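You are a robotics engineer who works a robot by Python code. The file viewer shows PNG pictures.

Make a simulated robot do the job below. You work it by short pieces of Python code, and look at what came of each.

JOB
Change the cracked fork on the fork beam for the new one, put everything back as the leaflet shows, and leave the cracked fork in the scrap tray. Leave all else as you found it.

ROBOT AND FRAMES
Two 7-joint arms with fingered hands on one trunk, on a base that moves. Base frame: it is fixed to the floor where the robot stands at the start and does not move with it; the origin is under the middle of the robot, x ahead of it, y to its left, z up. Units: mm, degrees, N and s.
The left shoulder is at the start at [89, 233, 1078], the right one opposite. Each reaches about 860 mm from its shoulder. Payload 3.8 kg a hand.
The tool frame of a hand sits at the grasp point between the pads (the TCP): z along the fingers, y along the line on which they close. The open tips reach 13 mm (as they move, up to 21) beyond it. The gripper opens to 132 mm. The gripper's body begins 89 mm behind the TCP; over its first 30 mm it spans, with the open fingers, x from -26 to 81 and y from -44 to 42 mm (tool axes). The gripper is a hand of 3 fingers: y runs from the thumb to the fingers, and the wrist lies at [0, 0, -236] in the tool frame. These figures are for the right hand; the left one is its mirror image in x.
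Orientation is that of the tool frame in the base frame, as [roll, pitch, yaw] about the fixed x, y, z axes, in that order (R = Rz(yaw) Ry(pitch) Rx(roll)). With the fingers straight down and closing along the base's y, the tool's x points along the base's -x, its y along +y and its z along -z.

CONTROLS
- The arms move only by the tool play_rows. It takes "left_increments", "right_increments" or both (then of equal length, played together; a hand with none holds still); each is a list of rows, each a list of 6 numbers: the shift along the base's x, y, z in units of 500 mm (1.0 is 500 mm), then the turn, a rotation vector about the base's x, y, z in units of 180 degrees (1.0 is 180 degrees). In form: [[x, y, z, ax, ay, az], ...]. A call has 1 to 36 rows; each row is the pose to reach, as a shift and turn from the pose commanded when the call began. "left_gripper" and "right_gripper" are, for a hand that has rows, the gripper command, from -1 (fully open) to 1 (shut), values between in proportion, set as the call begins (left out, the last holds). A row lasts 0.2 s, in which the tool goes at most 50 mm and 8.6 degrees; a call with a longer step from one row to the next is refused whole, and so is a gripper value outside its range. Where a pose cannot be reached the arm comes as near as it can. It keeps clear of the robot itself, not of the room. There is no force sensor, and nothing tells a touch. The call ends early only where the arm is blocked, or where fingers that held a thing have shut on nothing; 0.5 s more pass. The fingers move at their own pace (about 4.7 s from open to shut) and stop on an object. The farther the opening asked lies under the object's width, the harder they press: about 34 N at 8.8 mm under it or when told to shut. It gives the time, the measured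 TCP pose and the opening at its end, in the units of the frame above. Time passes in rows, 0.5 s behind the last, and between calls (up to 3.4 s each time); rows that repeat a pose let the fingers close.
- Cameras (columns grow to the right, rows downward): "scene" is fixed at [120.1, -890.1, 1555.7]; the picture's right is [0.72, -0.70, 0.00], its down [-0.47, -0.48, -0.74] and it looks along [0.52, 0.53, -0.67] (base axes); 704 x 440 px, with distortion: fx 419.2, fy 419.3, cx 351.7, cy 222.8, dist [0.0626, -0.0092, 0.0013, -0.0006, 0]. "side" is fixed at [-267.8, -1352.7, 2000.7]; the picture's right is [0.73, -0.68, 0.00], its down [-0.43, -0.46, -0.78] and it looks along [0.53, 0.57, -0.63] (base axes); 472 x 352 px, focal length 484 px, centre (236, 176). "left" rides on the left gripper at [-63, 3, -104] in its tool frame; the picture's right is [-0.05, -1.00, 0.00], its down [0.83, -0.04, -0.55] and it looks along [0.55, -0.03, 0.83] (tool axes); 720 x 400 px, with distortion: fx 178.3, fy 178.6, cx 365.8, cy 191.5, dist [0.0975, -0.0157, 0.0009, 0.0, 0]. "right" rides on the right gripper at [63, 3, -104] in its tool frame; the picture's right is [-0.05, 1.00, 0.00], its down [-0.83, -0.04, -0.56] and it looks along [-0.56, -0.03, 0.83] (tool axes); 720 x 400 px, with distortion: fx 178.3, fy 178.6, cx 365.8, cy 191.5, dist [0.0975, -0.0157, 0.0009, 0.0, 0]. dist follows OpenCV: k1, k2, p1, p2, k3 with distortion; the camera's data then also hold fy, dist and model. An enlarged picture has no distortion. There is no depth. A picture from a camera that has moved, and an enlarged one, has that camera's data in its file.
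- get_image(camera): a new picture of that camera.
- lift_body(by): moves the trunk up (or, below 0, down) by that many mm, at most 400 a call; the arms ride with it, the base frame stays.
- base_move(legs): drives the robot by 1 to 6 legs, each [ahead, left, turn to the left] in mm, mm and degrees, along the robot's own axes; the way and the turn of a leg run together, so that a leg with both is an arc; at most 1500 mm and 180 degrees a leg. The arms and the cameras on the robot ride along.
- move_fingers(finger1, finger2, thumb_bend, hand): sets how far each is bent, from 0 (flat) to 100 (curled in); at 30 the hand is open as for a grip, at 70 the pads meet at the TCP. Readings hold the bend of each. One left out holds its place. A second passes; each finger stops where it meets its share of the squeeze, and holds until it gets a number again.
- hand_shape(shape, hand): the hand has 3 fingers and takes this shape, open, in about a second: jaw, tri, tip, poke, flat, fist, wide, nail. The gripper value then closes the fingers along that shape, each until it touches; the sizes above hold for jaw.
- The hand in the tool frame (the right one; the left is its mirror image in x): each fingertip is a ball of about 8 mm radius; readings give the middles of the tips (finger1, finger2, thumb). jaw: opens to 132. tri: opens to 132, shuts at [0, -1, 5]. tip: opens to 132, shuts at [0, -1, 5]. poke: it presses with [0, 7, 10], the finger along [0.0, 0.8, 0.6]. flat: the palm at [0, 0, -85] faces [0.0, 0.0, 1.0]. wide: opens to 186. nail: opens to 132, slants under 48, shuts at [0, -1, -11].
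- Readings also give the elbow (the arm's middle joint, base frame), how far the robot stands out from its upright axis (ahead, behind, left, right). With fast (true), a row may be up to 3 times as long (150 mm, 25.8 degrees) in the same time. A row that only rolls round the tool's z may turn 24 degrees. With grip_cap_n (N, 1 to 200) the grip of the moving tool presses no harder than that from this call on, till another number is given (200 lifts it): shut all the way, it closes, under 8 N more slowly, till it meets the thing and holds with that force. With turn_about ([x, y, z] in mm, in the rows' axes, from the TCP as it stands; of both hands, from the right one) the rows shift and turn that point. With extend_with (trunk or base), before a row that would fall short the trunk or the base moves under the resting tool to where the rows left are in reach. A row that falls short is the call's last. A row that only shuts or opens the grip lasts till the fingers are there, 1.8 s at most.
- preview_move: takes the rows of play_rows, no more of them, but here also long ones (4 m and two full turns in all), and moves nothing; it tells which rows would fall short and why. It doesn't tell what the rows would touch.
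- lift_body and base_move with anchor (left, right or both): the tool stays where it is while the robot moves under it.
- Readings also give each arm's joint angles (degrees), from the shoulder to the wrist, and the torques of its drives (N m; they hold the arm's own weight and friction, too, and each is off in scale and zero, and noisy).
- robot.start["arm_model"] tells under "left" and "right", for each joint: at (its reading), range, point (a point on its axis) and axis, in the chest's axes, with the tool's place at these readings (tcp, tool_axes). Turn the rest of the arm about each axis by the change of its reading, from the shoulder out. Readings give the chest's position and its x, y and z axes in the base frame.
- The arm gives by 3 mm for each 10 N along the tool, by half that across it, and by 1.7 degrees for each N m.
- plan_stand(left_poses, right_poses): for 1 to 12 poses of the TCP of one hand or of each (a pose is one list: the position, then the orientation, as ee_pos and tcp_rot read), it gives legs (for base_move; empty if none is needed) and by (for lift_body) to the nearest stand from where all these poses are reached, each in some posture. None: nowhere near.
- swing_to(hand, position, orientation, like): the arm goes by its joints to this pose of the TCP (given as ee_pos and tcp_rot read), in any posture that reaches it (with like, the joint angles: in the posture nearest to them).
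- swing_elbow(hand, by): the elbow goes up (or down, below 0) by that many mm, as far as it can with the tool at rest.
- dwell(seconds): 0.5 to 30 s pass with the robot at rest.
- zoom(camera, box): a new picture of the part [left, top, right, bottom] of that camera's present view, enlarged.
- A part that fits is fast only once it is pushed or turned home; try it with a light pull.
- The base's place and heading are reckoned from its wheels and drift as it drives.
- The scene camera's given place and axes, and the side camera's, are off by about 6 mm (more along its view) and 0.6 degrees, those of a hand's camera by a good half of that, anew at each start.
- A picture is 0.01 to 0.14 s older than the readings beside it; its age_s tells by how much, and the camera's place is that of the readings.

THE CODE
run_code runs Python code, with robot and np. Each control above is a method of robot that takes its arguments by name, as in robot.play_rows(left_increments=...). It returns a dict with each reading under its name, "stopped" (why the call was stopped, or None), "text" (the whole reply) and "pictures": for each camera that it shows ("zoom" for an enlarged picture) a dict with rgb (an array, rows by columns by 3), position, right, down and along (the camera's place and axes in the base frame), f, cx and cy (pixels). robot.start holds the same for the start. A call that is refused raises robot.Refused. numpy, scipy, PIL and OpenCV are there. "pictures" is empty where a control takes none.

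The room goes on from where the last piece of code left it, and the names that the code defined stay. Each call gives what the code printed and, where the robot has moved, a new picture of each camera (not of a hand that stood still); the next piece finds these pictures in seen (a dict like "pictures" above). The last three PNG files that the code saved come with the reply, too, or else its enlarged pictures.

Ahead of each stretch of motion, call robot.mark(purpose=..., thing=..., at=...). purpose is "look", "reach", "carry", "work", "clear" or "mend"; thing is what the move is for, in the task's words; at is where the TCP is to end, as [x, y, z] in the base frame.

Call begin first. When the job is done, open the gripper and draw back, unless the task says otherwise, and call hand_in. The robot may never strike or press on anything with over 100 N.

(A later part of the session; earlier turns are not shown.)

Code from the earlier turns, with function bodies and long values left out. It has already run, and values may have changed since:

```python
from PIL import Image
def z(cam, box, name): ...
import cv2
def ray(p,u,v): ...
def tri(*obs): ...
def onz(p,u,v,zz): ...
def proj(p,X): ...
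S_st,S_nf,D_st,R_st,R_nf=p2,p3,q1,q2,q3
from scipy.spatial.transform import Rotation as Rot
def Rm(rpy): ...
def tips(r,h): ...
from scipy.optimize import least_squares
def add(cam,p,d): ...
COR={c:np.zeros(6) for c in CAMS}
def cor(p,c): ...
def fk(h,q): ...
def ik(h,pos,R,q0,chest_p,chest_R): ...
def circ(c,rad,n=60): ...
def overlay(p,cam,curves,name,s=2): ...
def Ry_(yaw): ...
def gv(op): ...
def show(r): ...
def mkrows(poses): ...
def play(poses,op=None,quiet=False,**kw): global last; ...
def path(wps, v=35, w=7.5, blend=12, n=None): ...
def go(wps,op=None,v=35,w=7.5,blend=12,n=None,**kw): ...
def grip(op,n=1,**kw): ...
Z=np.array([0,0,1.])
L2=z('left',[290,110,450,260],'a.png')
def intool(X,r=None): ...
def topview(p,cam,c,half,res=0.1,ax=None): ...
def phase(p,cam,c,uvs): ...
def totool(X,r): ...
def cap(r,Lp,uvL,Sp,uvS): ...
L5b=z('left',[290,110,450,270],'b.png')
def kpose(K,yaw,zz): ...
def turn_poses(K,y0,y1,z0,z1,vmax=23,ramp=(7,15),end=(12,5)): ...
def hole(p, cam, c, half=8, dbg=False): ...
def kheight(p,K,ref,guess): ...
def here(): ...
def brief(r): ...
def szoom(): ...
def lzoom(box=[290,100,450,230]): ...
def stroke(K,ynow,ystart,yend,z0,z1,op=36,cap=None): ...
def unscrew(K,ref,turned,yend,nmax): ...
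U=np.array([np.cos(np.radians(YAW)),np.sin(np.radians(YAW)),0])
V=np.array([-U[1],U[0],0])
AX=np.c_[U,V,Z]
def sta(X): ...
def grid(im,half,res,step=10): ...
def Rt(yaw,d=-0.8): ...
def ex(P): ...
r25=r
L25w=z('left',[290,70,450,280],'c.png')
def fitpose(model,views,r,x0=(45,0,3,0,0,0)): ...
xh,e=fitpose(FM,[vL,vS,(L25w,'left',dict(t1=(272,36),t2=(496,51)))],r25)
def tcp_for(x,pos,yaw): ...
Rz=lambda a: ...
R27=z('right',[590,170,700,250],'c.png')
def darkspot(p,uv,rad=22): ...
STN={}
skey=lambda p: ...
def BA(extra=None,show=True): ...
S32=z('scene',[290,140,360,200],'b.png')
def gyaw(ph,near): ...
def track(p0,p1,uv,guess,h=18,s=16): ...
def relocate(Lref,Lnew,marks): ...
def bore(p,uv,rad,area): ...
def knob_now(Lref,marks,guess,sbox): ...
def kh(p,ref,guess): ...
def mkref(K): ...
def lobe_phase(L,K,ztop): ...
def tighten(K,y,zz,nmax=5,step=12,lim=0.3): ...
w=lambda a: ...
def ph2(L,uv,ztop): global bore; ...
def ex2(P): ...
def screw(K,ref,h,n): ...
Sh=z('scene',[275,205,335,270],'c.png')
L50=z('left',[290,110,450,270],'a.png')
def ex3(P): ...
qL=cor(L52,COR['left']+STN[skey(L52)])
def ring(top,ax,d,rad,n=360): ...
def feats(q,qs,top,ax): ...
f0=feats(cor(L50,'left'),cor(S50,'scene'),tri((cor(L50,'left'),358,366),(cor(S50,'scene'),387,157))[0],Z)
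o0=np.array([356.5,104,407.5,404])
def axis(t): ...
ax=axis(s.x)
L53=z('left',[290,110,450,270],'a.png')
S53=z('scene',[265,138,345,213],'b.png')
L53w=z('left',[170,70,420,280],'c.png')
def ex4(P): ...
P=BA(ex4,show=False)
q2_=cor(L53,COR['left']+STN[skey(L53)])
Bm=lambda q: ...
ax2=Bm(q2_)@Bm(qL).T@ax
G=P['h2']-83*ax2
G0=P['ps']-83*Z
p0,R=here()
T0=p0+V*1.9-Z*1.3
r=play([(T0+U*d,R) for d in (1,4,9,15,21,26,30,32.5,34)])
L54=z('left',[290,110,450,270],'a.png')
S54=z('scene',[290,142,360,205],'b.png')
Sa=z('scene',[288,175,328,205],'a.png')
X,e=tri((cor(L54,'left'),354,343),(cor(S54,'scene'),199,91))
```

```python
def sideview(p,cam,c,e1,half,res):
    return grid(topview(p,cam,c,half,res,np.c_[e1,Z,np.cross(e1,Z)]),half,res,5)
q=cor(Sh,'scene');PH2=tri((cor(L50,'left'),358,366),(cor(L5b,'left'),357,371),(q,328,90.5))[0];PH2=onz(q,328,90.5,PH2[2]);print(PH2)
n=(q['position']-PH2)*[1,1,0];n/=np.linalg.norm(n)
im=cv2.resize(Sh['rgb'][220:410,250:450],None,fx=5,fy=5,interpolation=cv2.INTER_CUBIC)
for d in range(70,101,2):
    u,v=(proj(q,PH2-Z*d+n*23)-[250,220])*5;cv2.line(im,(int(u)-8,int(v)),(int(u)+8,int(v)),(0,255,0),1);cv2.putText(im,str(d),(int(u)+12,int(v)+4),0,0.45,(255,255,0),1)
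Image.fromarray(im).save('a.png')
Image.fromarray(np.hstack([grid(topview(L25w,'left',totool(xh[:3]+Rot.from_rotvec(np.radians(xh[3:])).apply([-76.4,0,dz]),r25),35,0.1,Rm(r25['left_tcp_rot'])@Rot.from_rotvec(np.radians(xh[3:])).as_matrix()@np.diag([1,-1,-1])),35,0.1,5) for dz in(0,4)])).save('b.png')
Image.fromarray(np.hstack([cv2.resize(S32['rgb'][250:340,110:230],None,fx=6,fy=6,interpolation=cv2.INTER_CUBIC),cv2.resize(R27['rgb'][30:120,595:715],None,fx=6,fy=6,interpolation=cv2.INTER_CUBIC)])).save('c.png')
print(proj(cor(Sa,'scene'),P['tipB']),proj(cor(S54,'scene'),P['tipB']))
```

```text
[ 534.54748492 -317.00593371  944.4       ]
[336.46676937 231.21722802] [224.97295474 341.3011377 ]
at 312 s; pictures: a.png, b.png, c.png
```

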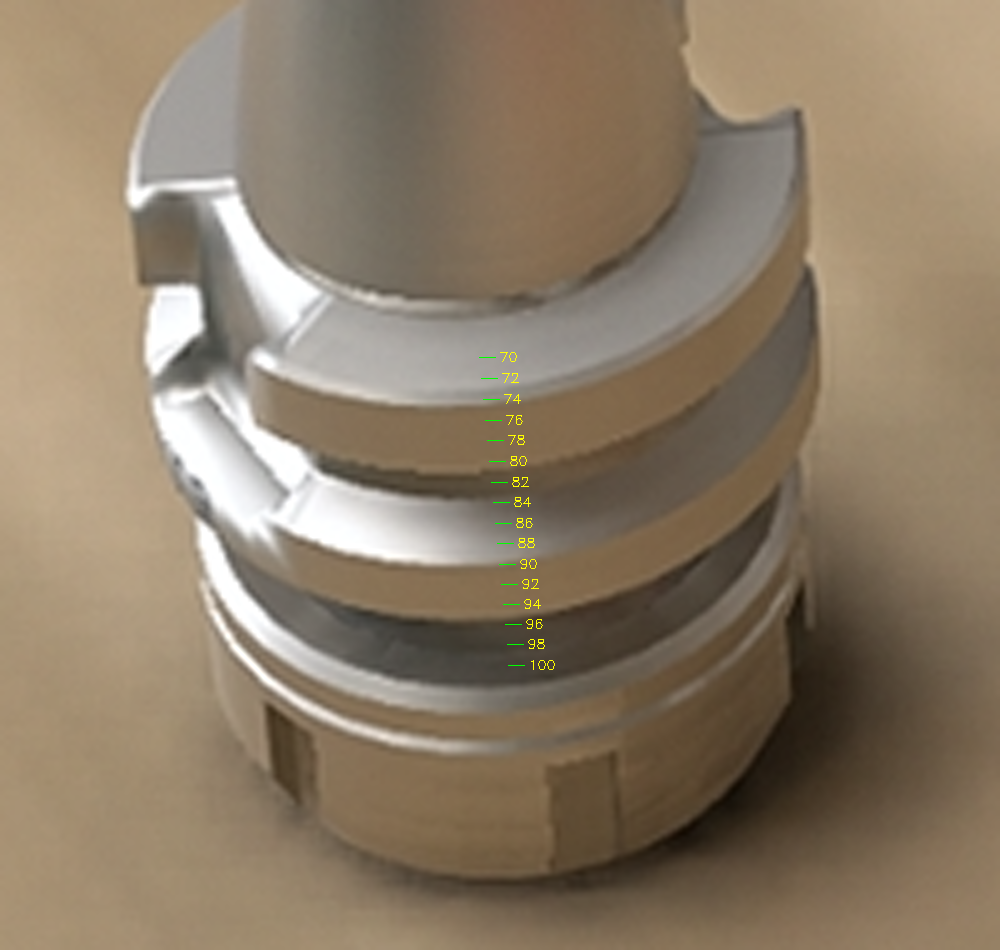

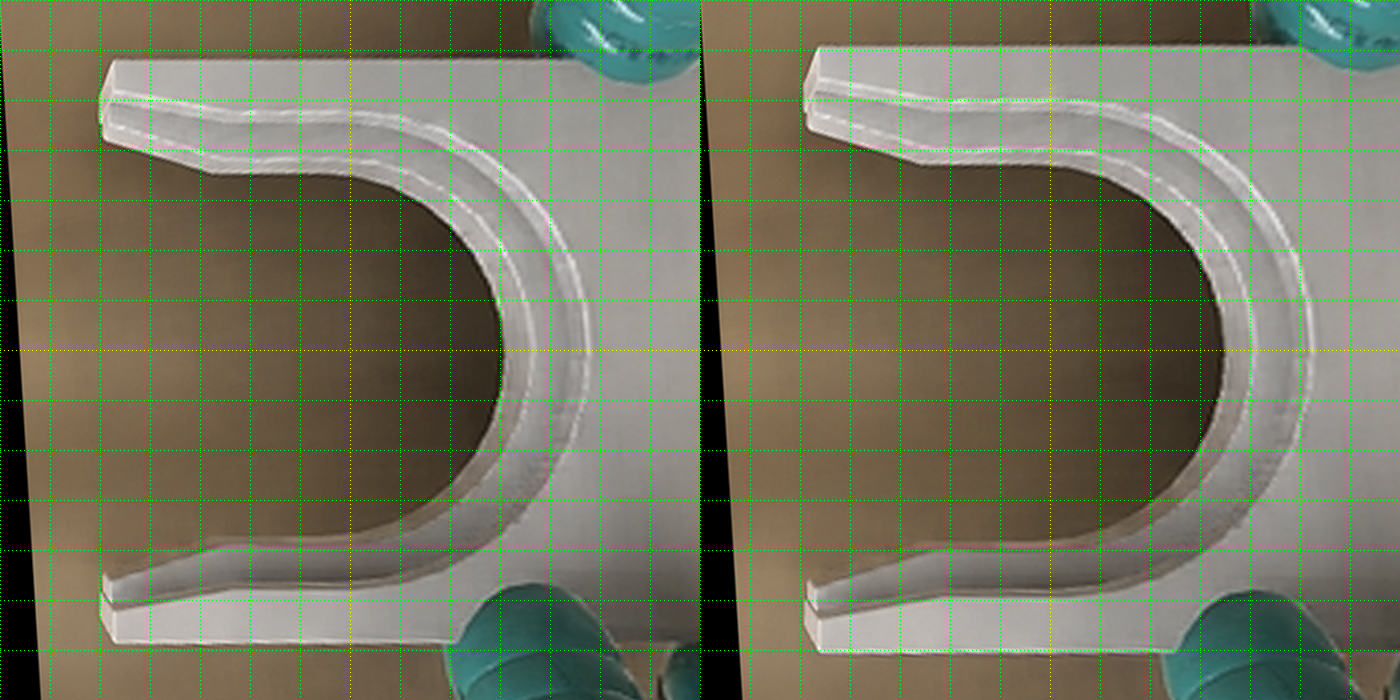

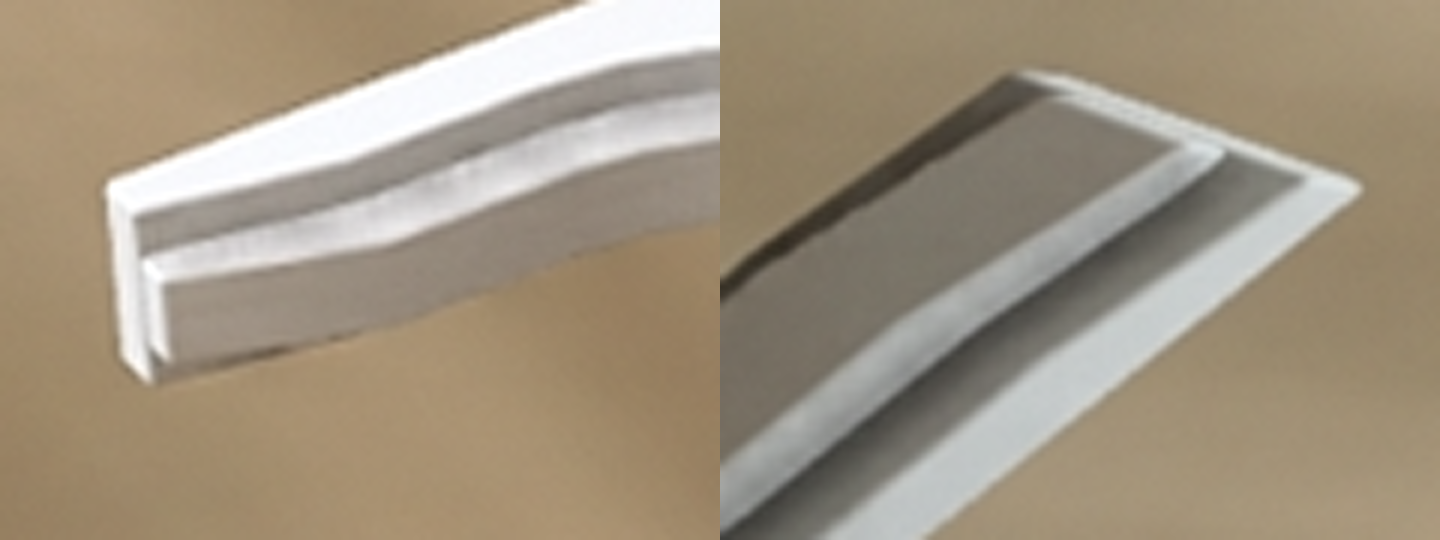

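```python
p0,R=here();T=T0+U*4+Z*2
robot.mark(purpose='mend',thing='tool holder, groove level with the new fork',at=list(T))
r=play([(p0-U*6,R),(p0-U*15,R),(p0-U*24+Z*1,R),(T+U*1.5,R),(T,R)]);r55=r
L55=z('left',[290,110,450,270],'a.png');S55=z('scene',[265,138,345,213],'b.png');L55w=z('left',[170,70,420,280],'c.png')
```

```text
t 313.7 stop None pos [596.4, -233.0, 985.9] rot [176.3, -1.7, 80.2] open 20.7 cmd [ 596.5 -234.5  985. ]
  tips [[-11.5, 14.1, 3.7], [11.7, 9.1, 2.5], [0.0, -20.4, 2.5]] q [124.9, 80.9, -70.6, 119.5, -71.1, 96.6, -121.1] tau [12.55, 2.38, 7.64, -3.21, 0.03, -0.08, 0.04] chest [200.6, -437.2, 1063.7]
at 314 s; pictures: scene, right, left, side, a.png, b.png, c.png
```

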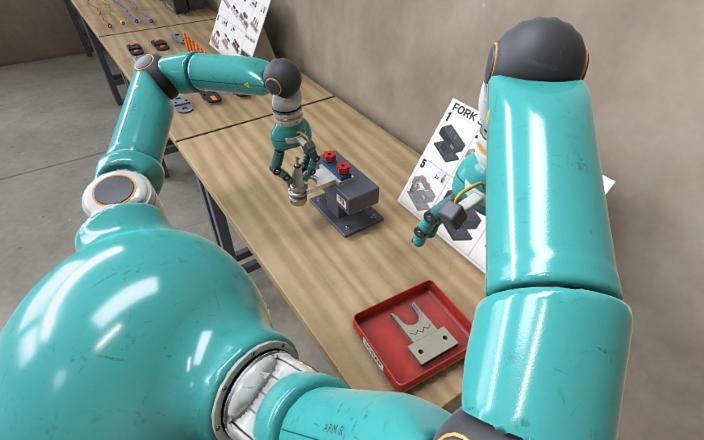

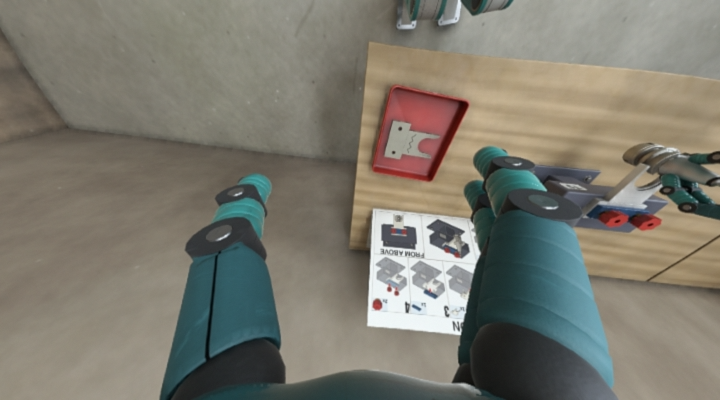

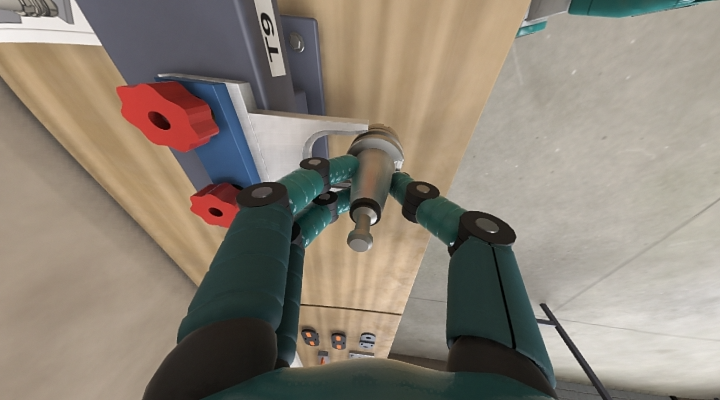

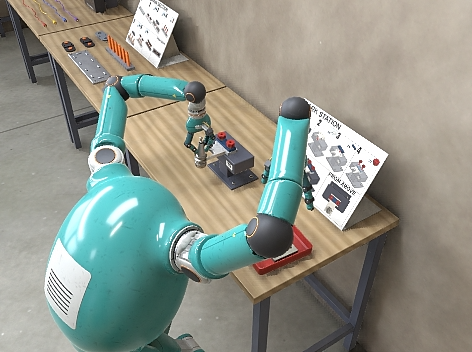

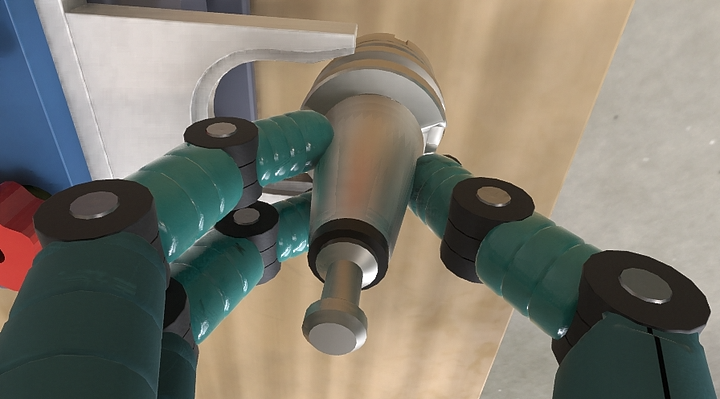

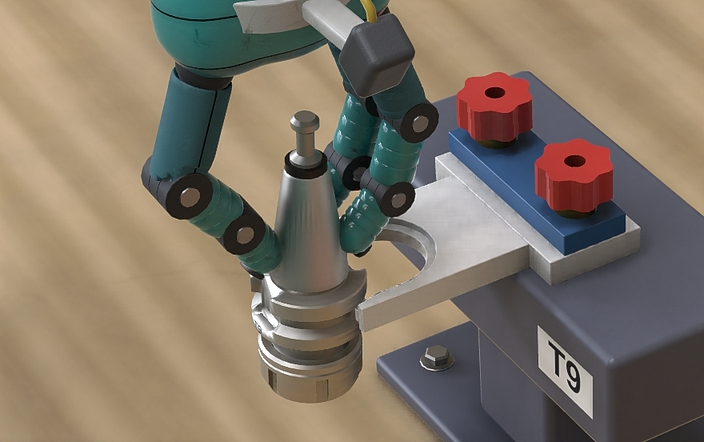

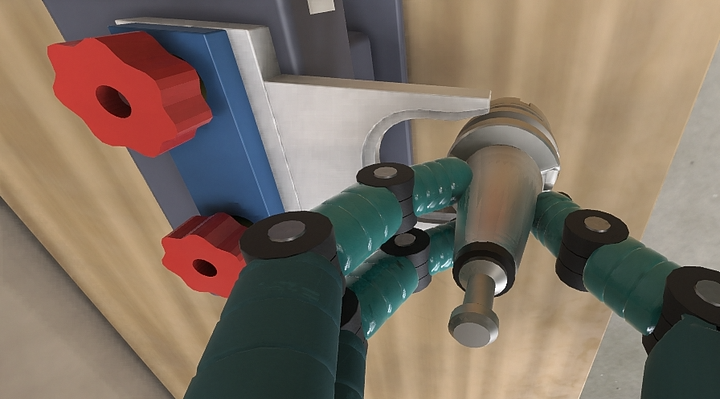

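```python
add('left',L55w,dict(kA2=(205,267),wFB=(227,29),vFB=(204,34),kB2=(113.5,102)))
add('scene',S55,dict(h3=(304.5,117.5)))
add('left',L55,dict(h3=(332,339),tipB=(354,34)))
P=BA(ex4,show=False);print(STN[skey(L55)].round(2),[(n,sta(P[n])) for n in('h3','ps','tipB')])
qL=cor(L55,COR['left']+STN[skey(L55)]);qS=cor(S55,'scene')
o1=np.array([374,94.5,311,403])
s=least_squares(lambda t:feats(qL,qS,P['h3'],axis(t))-f0+o0-o1,[0,0]);print(s.x,s.fun)
ax=axis(s.x);G=P['h3']-ax*85.6;print('groove',sta(G))
cs=[ring(P['h3'],ax,d,rr,60) for d,rr in[(0,4),(71.6,15.9),(74.4,23),(81.1,23),(90.2,23),(122.5,20)]]
overlay(S55,'scene',cs,'a.png');overlay(L55,COR['left']+STN[skey(L55)],cs,'b.png')
```

```text
[ 1.01 -0.36 -0.99 -0.17 -0.05  0.23] [('h3', array([-103.4,   -0.8, 1036.8])), ('ps', array([ -76.3,    0.2, 1039.3])), ('tipB', array([-100.4,  -29.7,  962.1]))]
[ 3.51780084 -1.73854656] [-2.04315511 -2.42336377 -2.51967079 -1.28519525]
groove [-108.6    1.8  951.4]
at 314 s; pictures: a.png, b.png
```

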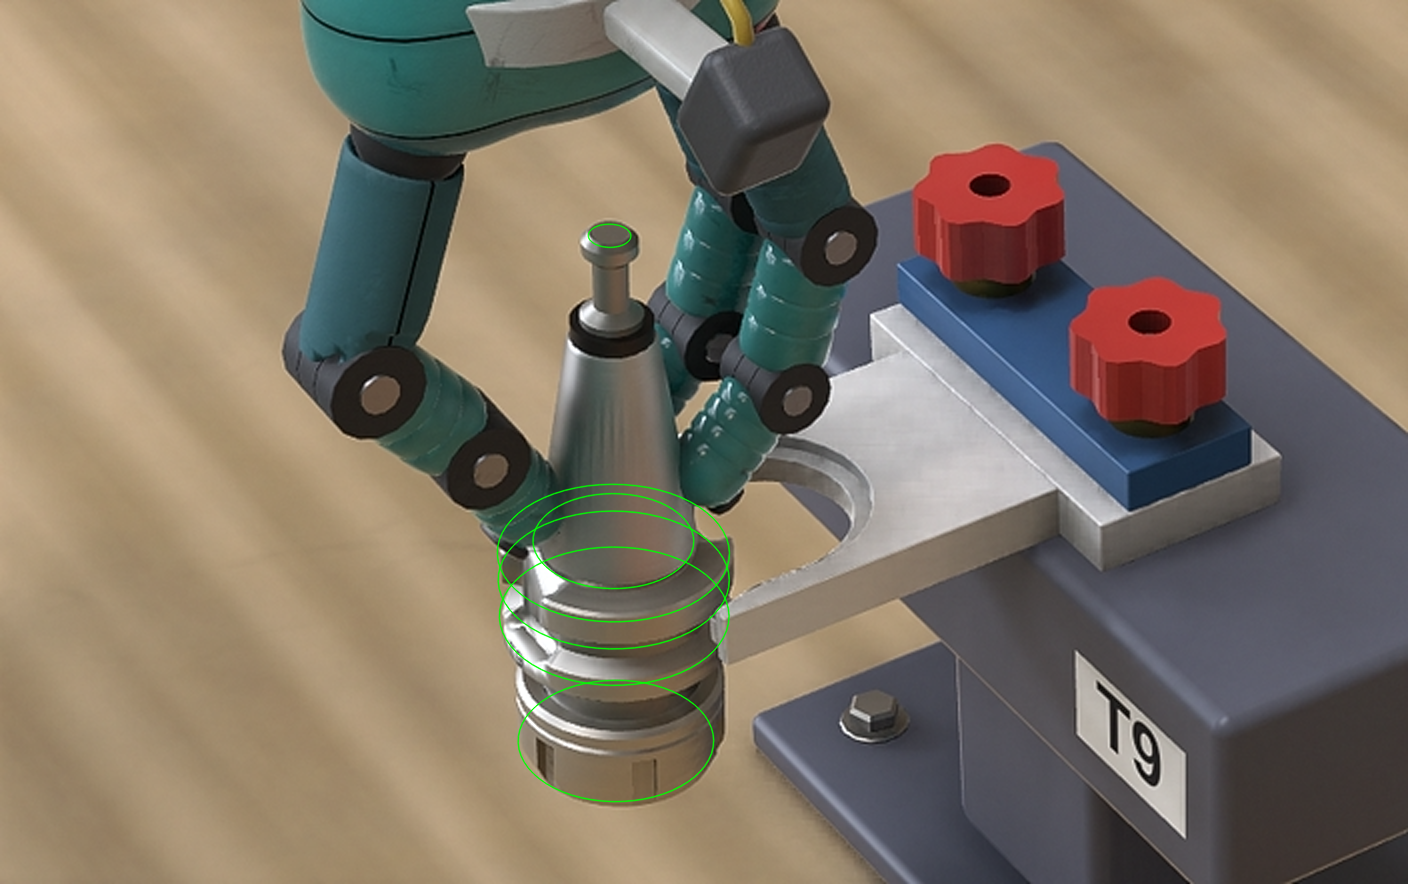

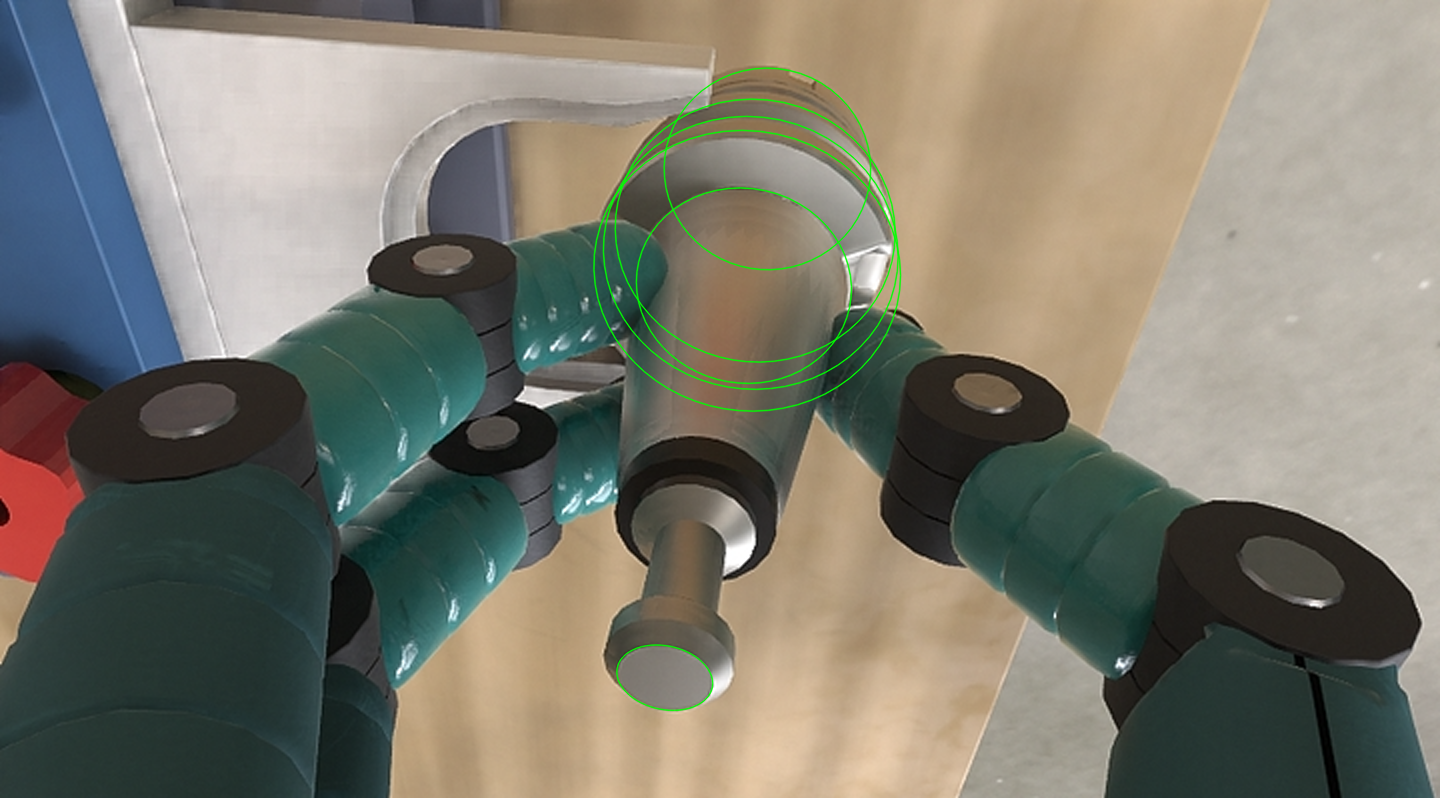

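```python
p0,R0_=here()
ax=axis([3.6,-1.6])
dR=Rot.align_vectors([axis([-0.5,0])],[ax])[0].as_matrix()
Gt=G+U*3.5-V*1.3+Z*4.3
T=Gt+dR@(p0-G);R=dR@R0_
r=go([(T,R)],n=4);r56=r
L56=z('left',[290,110,450,270],'a.png');S56=z('scene',[265,138,345,213],'b.png');L56w=z('left',[170,70,420,280],'c.png');S56z=robot.zoom(camera='scene',box=[278,150,328,208])['pictures']['zoom']
```

```text
t 315.0 stop None pos [597.3, -235.6, 988.8] rot [172.2, -0.6, 80.2] open 20.7 cmd [ 597.5 -235.1  989.6]
  tips [[-11.5, 14.1, 3.7], [11.7, 9.1, 2.5], [0.0, -20.4, 2.5]] q [124.6, 83.1, -69.2, 122.2, -72.6, 93.6, -120.4] tau [12.6, 2.75, 7.76, -3.0, -0.04, -0.07, -0.04] chest [200.6, -437.3, 1063.7]
at 315 s; pictures: scene, left, side, a.png, b.png, c.png
```

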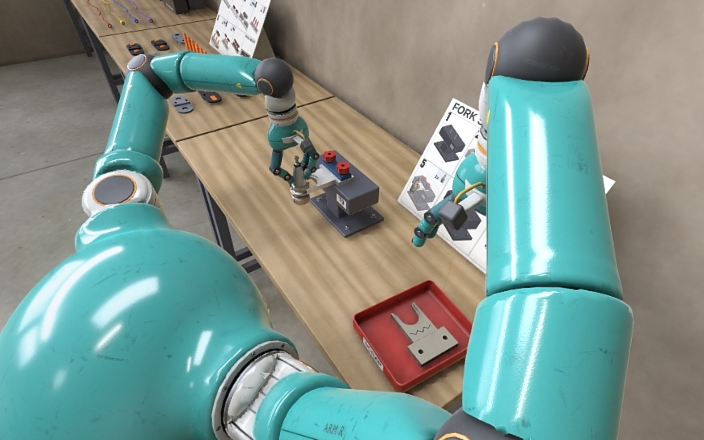

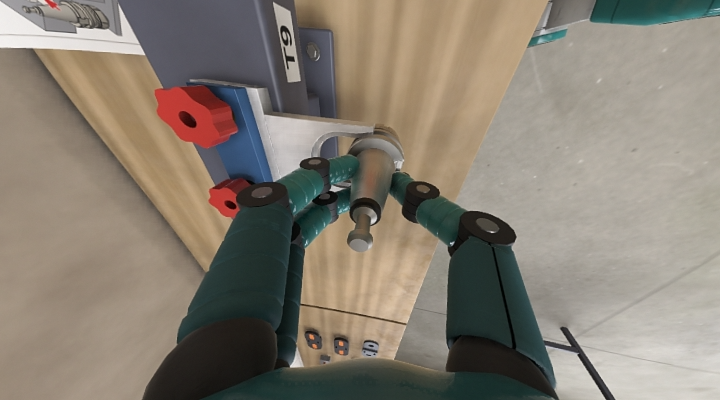

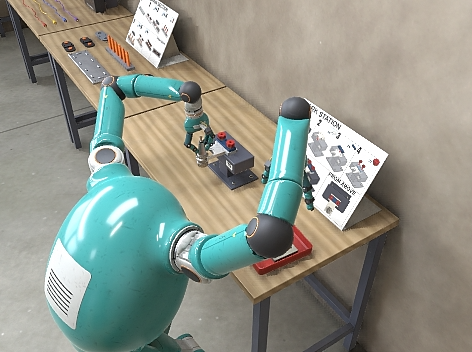

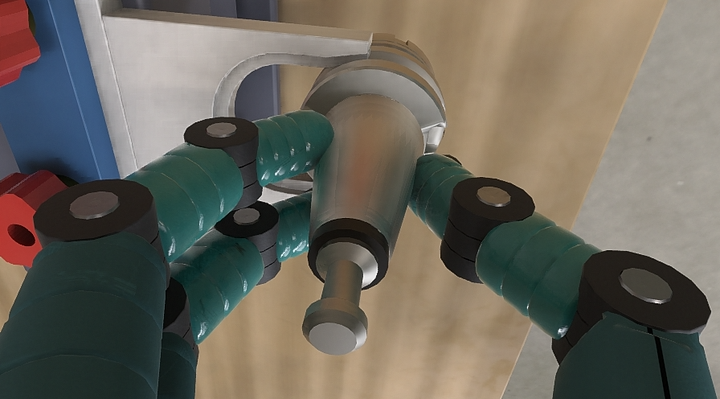

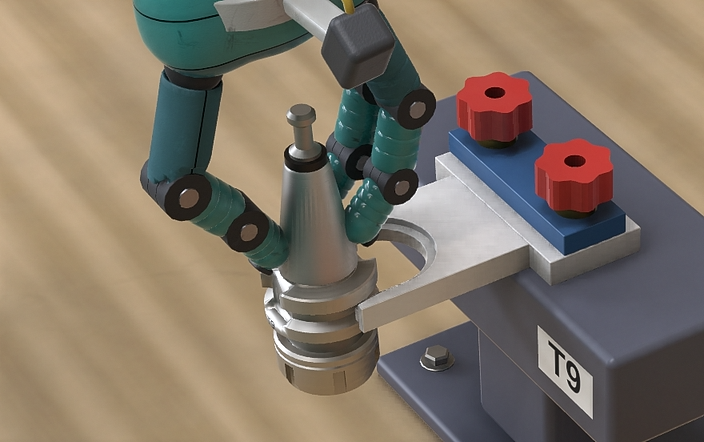

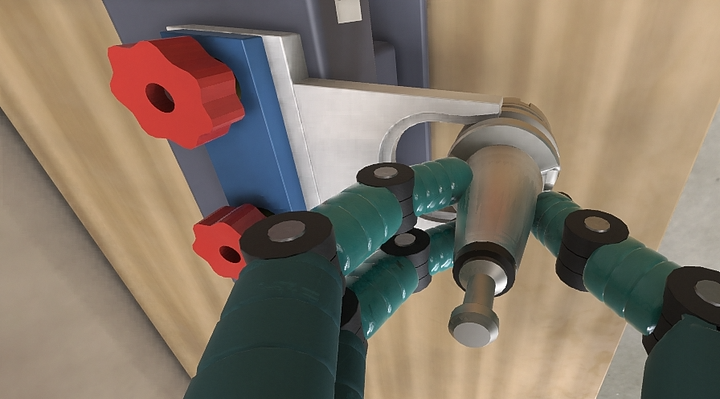

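```python
add('left',L56w,dict(kA2=(230.5,254.5),wFB=(262,37),vFB=(242,39),kB2=(160,98)))
add('scene',S56,dict(h4=(301,110)))
add('left',L56,dict(h4=(332,339),tipB=(370,41)))
P=BA(ex4,show=False);print(STN[skey(L56)].round(2),[(n,sta(P[n])) for n in('h3','h4','ps','tipB')])
qL=cor(L56,COR['left']+STN[skey(L56)]);qS=cor(S56,'scene')
o1=np.array([374,94.5,326,395])
s=least_squares(lambda t:feats(qL,qS,P['h4'],axis(t))-f0+o0-o1,[0,0]);print(s.x,s.fun)
ax=axis(s.x);G=P['h4']-ax*85.6;print('groove',sta(G))
cs=[ring(P['h4'],ax,d,rr,60) for d,rr in[(0,4),(71.6,15.9),(74.4,23),(81.1,23),(90.2,23),(122.5,20)]]
overlay(S56z,'scene',cs,'a.png');overlay(L56,COR['left']+STN[skey(L56)],cs,'b.png')
cs=[ring(P['ps'],Z,d,rr,60) for d,rr in[(0,4),(71.6,15.9),(74.4,23),(81.1,23),(90.2,23),(122.5,20)]]
overlay(L2,COR['left']+STN[skey(L2)],cs,'c.png')
```

```text
[-0.34 -0.86 -0.4  -0.03 -0.1   0.17] [('h3', array([-103.5,   -1. , 1037. ])), ('h4', array([-105.7,   -3.1, 1042.1])), ('ps', array([ -76.3,    0.3, 1039.3])), ('tipB', array([-100.8,  -29.6,  962.1]))]
[-0.42069908 -1.20330504] [-0.78734591 -2.48875317 -1.80704928 -2.46548376]
groove [-105.1   -1.3  956.6]
at 315 s; pictures: a.png, b.png, c.png
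```

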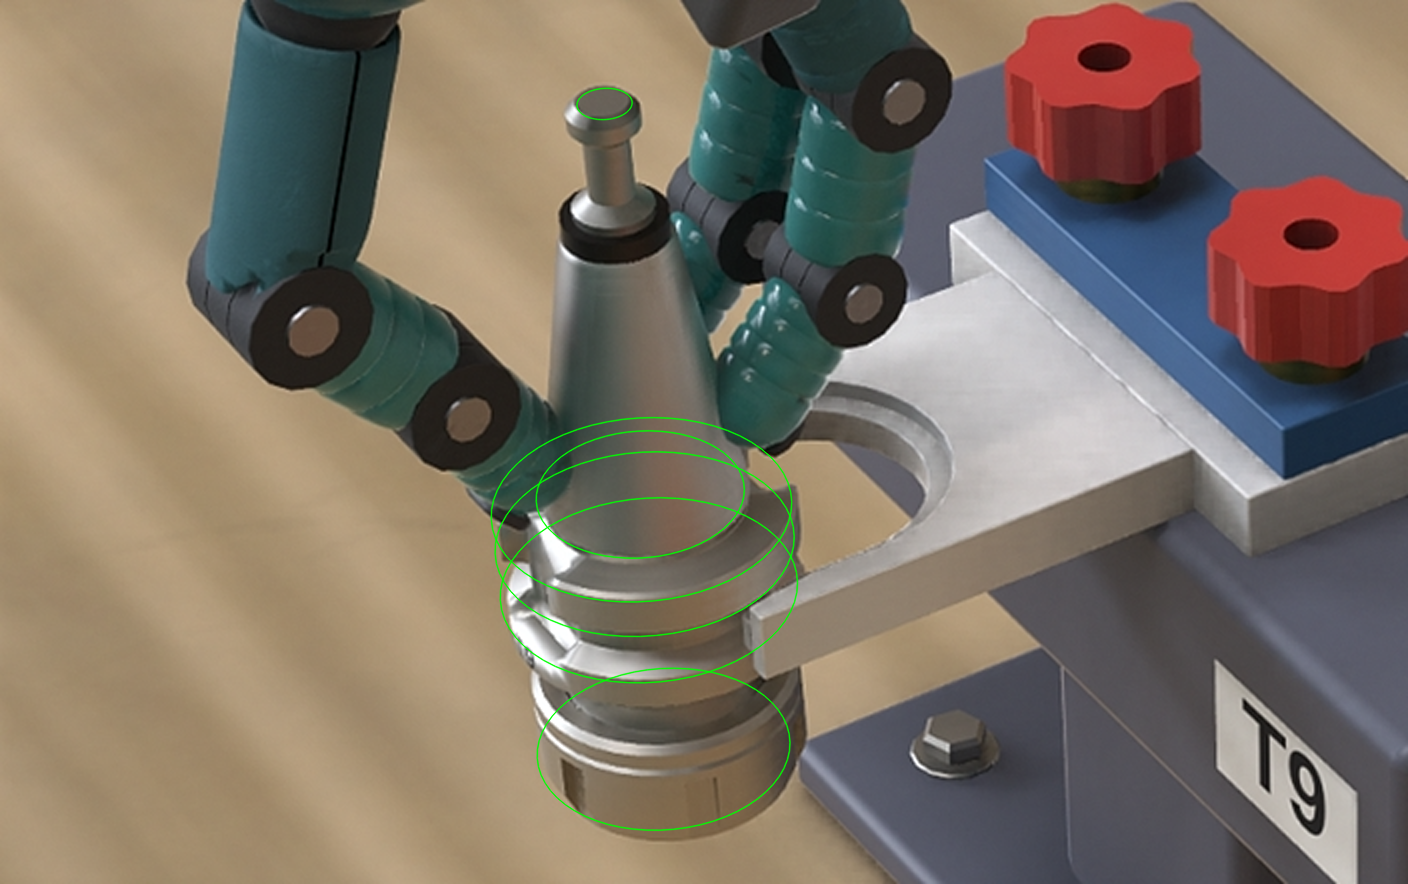

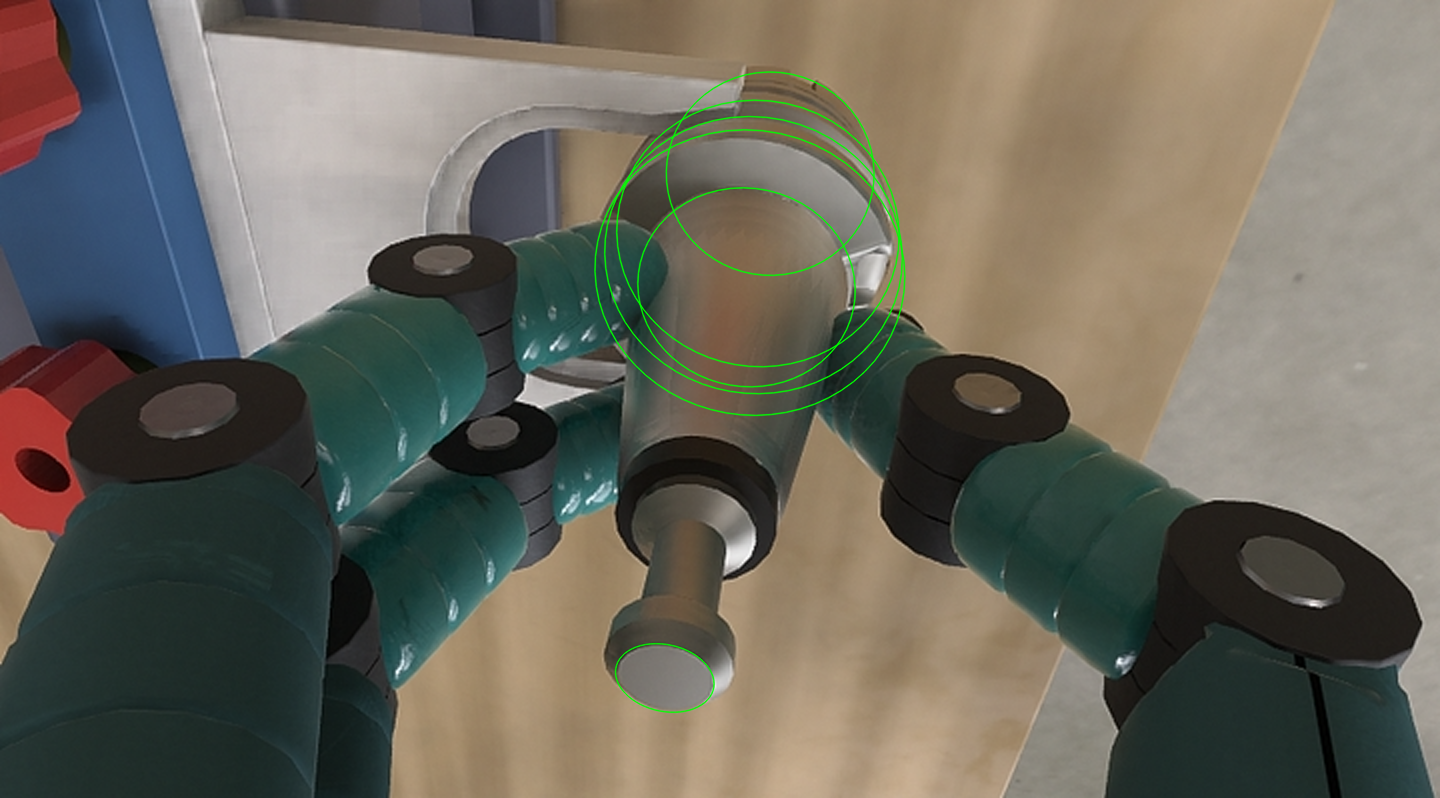

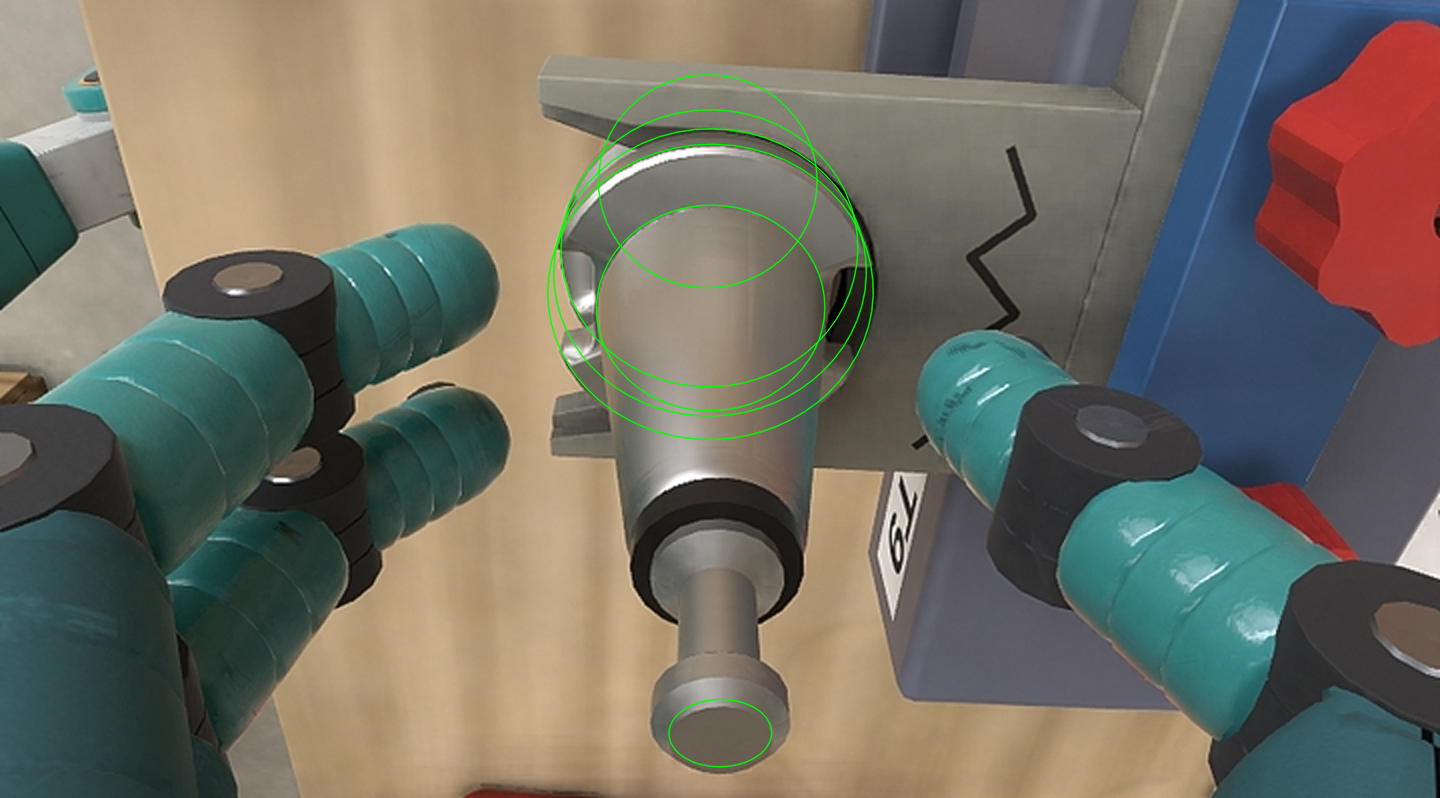

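```python
p0,R=here();T0=p0+V*0.5+Z*0.4
robot.mark(purpose='work',thing='push the tool holder home in the new fork',at=list(T0+U*31))
r=play([(T0+U*d,R) for d in (2,5,8,10.5)]);r57=r
L57=z('left',[290,110,450,270],'a.png');S57=z('scene',[278,150,328,208],'b.png');z('right',[612,145,672,190],'c.png')
```

```text
t 316.2 stop None pos [607.7, -236.5, 989.1] rot [172.4, -0.3, 80.3] open 20.7 cmd [ 607.9 -236.4  990. ]
  tips [[-11.5, 14.1, 3.7], [11.7, 9.1, 2.5], [0.0, -20.4, 2.5]] q [124.3, 82.0, -69.3, 120.0, -73.2, 94.0, -121.5] tau [12.6, 1.86, 7.56, -3.48, -0.27, -0.3, 0.01] chest [200.6, -437.2, 1063.7]
at 316 s; pictures: scene, left, side, a.png, b.png, c.png
```

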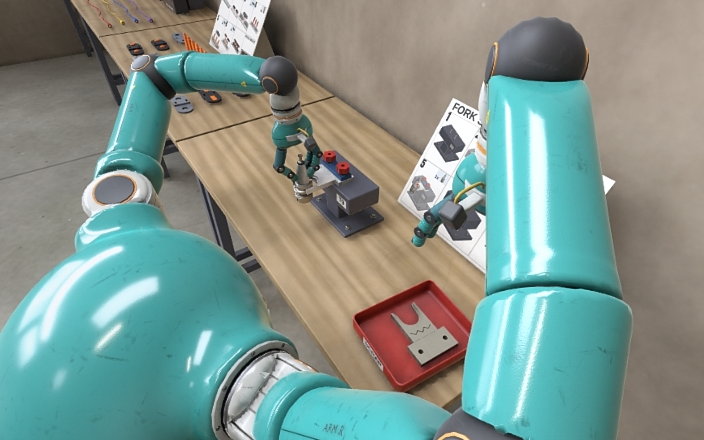

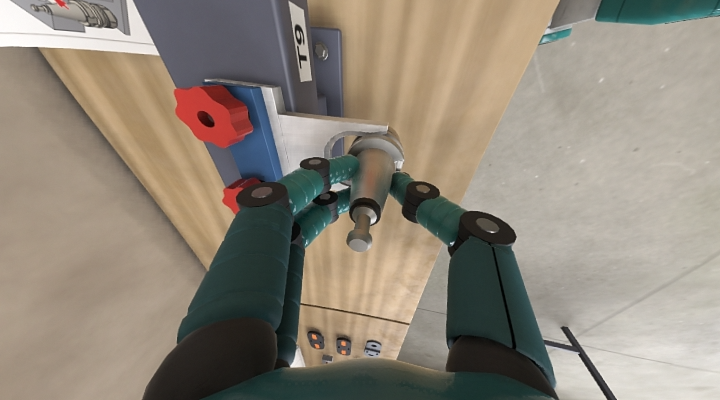

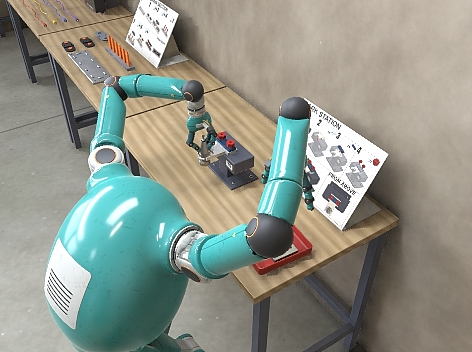

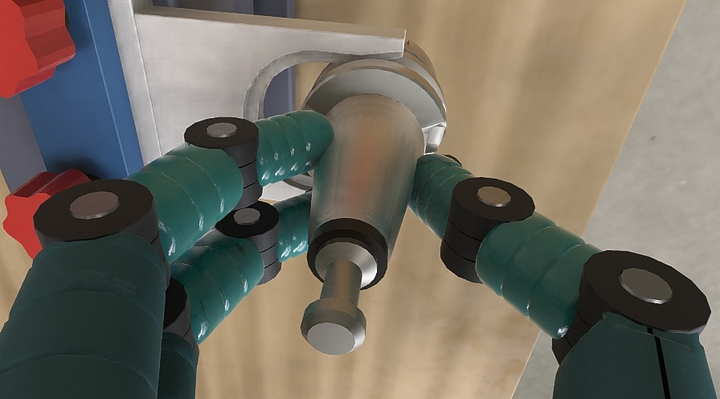

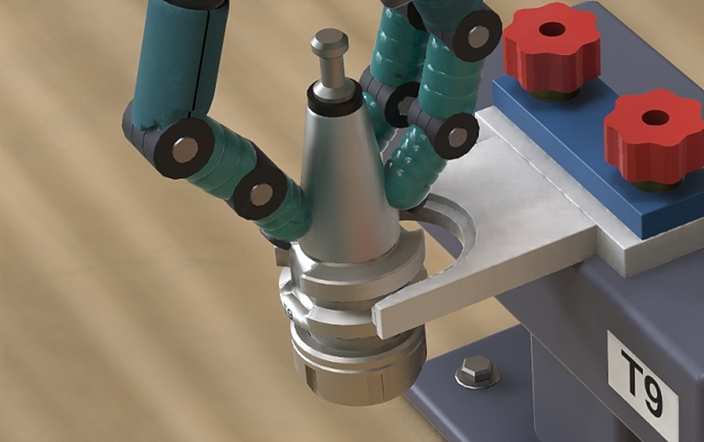

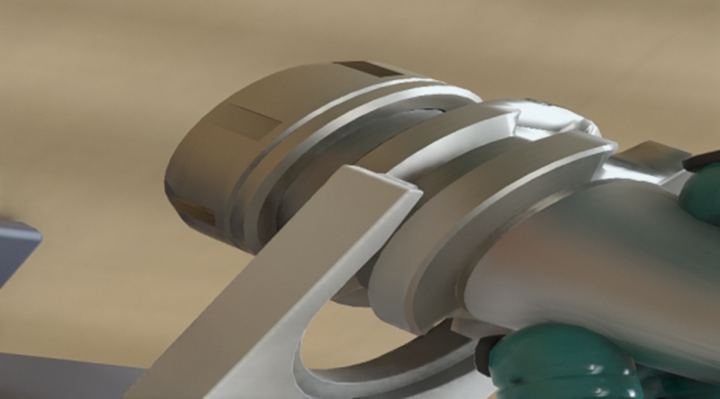

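```python
F=lambda r:np.hypot(*r['left_joint torques'][4:6])/0.25
r=play([(T0+U*d,R) for d in (13,17,20)]);print('N',F(r))
if F(r)<14:
    r=play([(T0+U*d,R) for d in (24,27.5,30)]);print('N',F(r))
r58=r
L58=z('left',[290,110,450,270],'a.png');S58=z('scene',[290,142,360,205],'b.png');z('right',[612,145,672,190],'c.png')
print(proj(cor(S58,'scene'),P['ps']))
```

```text
t 317.2 stop None pos [616.6, -237.5, 989.1] rot [172.4, -0.3, 80.3] open 20.7 cmd [ 617.2 -238.1  990. ]
  tips [[-11.5, 14.1, 3.7], [11.7, 9.1, 2.5], [0.0, -20.4, 2.5]] q [124.1, 80.8, -69.5, 118.0, -73.9, 94.2, -122.4] tau [12.81, 1.91, 7.8, -3.43, -0.23, -0.27, -0.02] chest [200.6, -437.3, 1063.7]
N 1.4187318280774561
t 318.0 stop None pos [626.2, -239.4, 989.0] rot [172.5, -0.3, 80.3] open 20.7 cmd [ 627.1 -239.8  990. ]
  tips [[-11.5, 14.1, 3.7], [11.7, 9.1, 2.5], [0.2, -22.1, 2.6]] q [123.8, 79.6, -69.6, 115.9, -74.5, 94.5, -123.4] tau [13.28, 2.14, 8.21, -3.77, -0.63, -0.42, 0.0] chest [200.5, -437.3, 1063.7]
N 3.028663071389751
[227.40827304  78.4665597 ]
at 318 s; pictures: scene, left, side, a.png, b.png, c.png
```

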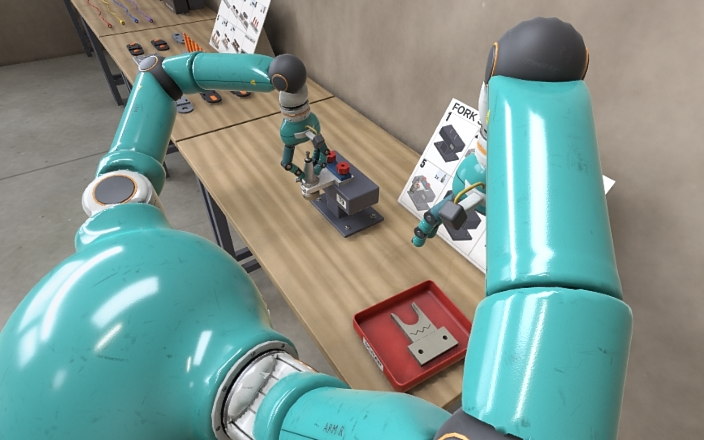

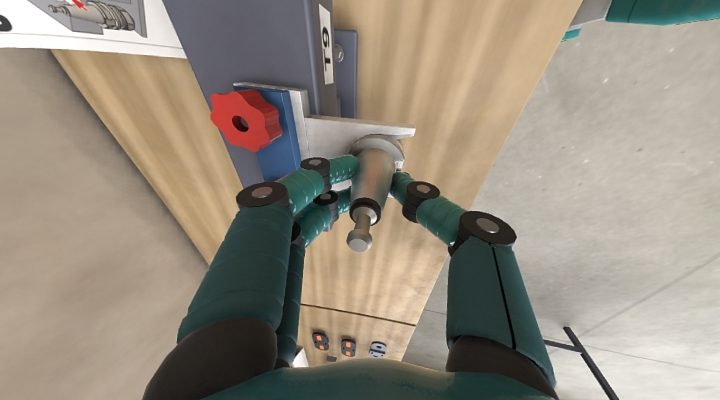

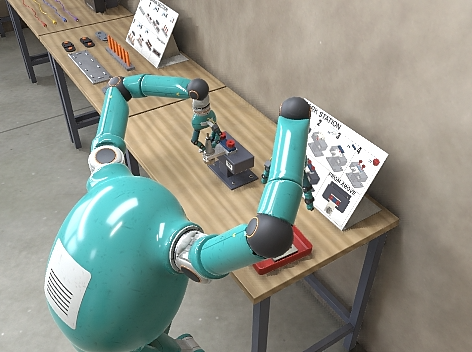

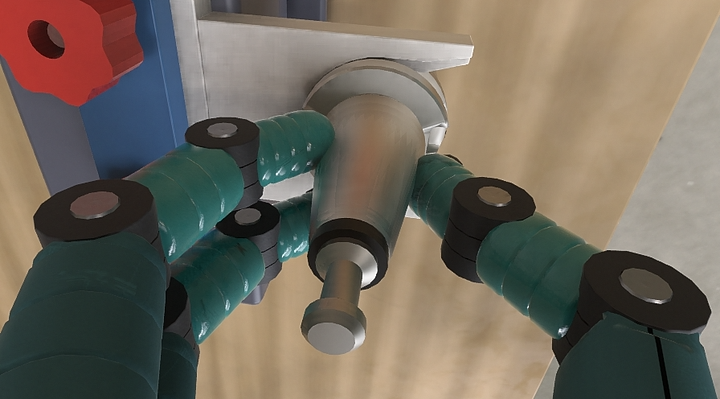

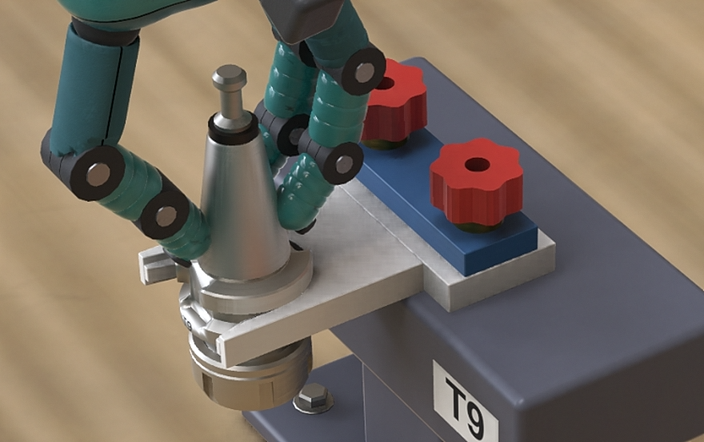

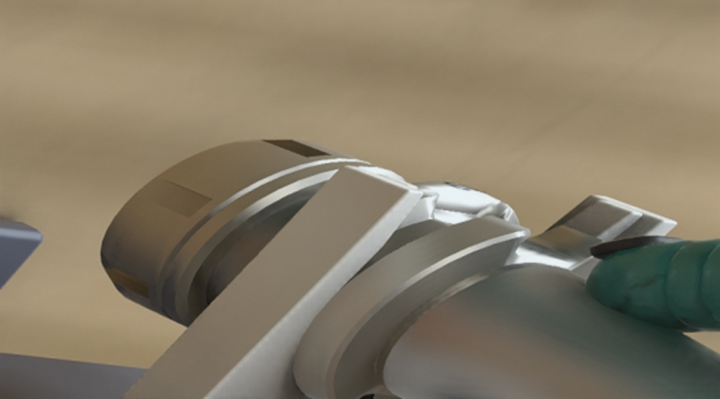

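```python
r=play([(T0+U*32-Z*0.5,R),(T0+U*34-Z*1.0,R)]);print('N',F(r))
S59=z('scene',[290,142,360,205],'a.png')
r=play([(T0+U*31-Z*1.0,R),(T0+U*28-Z*1.0,R),(T0+U*26.5-Z*1.0,R)]);print('N',F(r))
S60=z('scene',[290,142,360,205],'b.png')
for S in(S58,S59,S60): print(track(S_st,S,(227,82),(229,80))[0].round(1),track(S_st,S,(240,392),(243,390),h=24,s=10)[0].round(1))
```

```text
t 318.7 stop None pos [627.3, -239.1, 990.0] rot [172.7, -0.3, 80.1] open 20.9 cmd [ 631.  -240.5  989. ]
  tips [[-12.2, 12.2, 3.9], [12.6, 8.0, 3.0], [0.3, -22.2, 4.1]] q [123.7, 79.3, -69.6, 115.2, -74.4, 94.5, -124.0] tau [13.27, 1.55, 8.3, -4.92, -1.8, -1.57, 0.04] chest [199.0, -438.1, 1064.6]
N 9.553972995565772
t 319.6 stop None pos [624.8, -239.0, 989.2] rot [172.2, -0.2, 80.1] open 20.8 cmd [ 623.6 -239.2  989. ]
  tips [[-12.2, 12.2, 3.9], [11.8, 8.9, 3.2], [0.3, -22.2, 4.1]] q [123.6, 80.0, -69.2, 116.6, -74.5, 94.2, -123.2] tau [13.45, 2.98, 8.03, -2.73, -0.11, -0.38, 0.08] chest [199.5, -438.7, 1064.0]
N 1.5824032355881987
[221.6  74.1] [243.3 387.6]
[224.2  73.2] [243.4 387.4]
[213.9  79.4] [240.7 391.3]
at 320 s; pictures: scene, side, a.png, b.png
```

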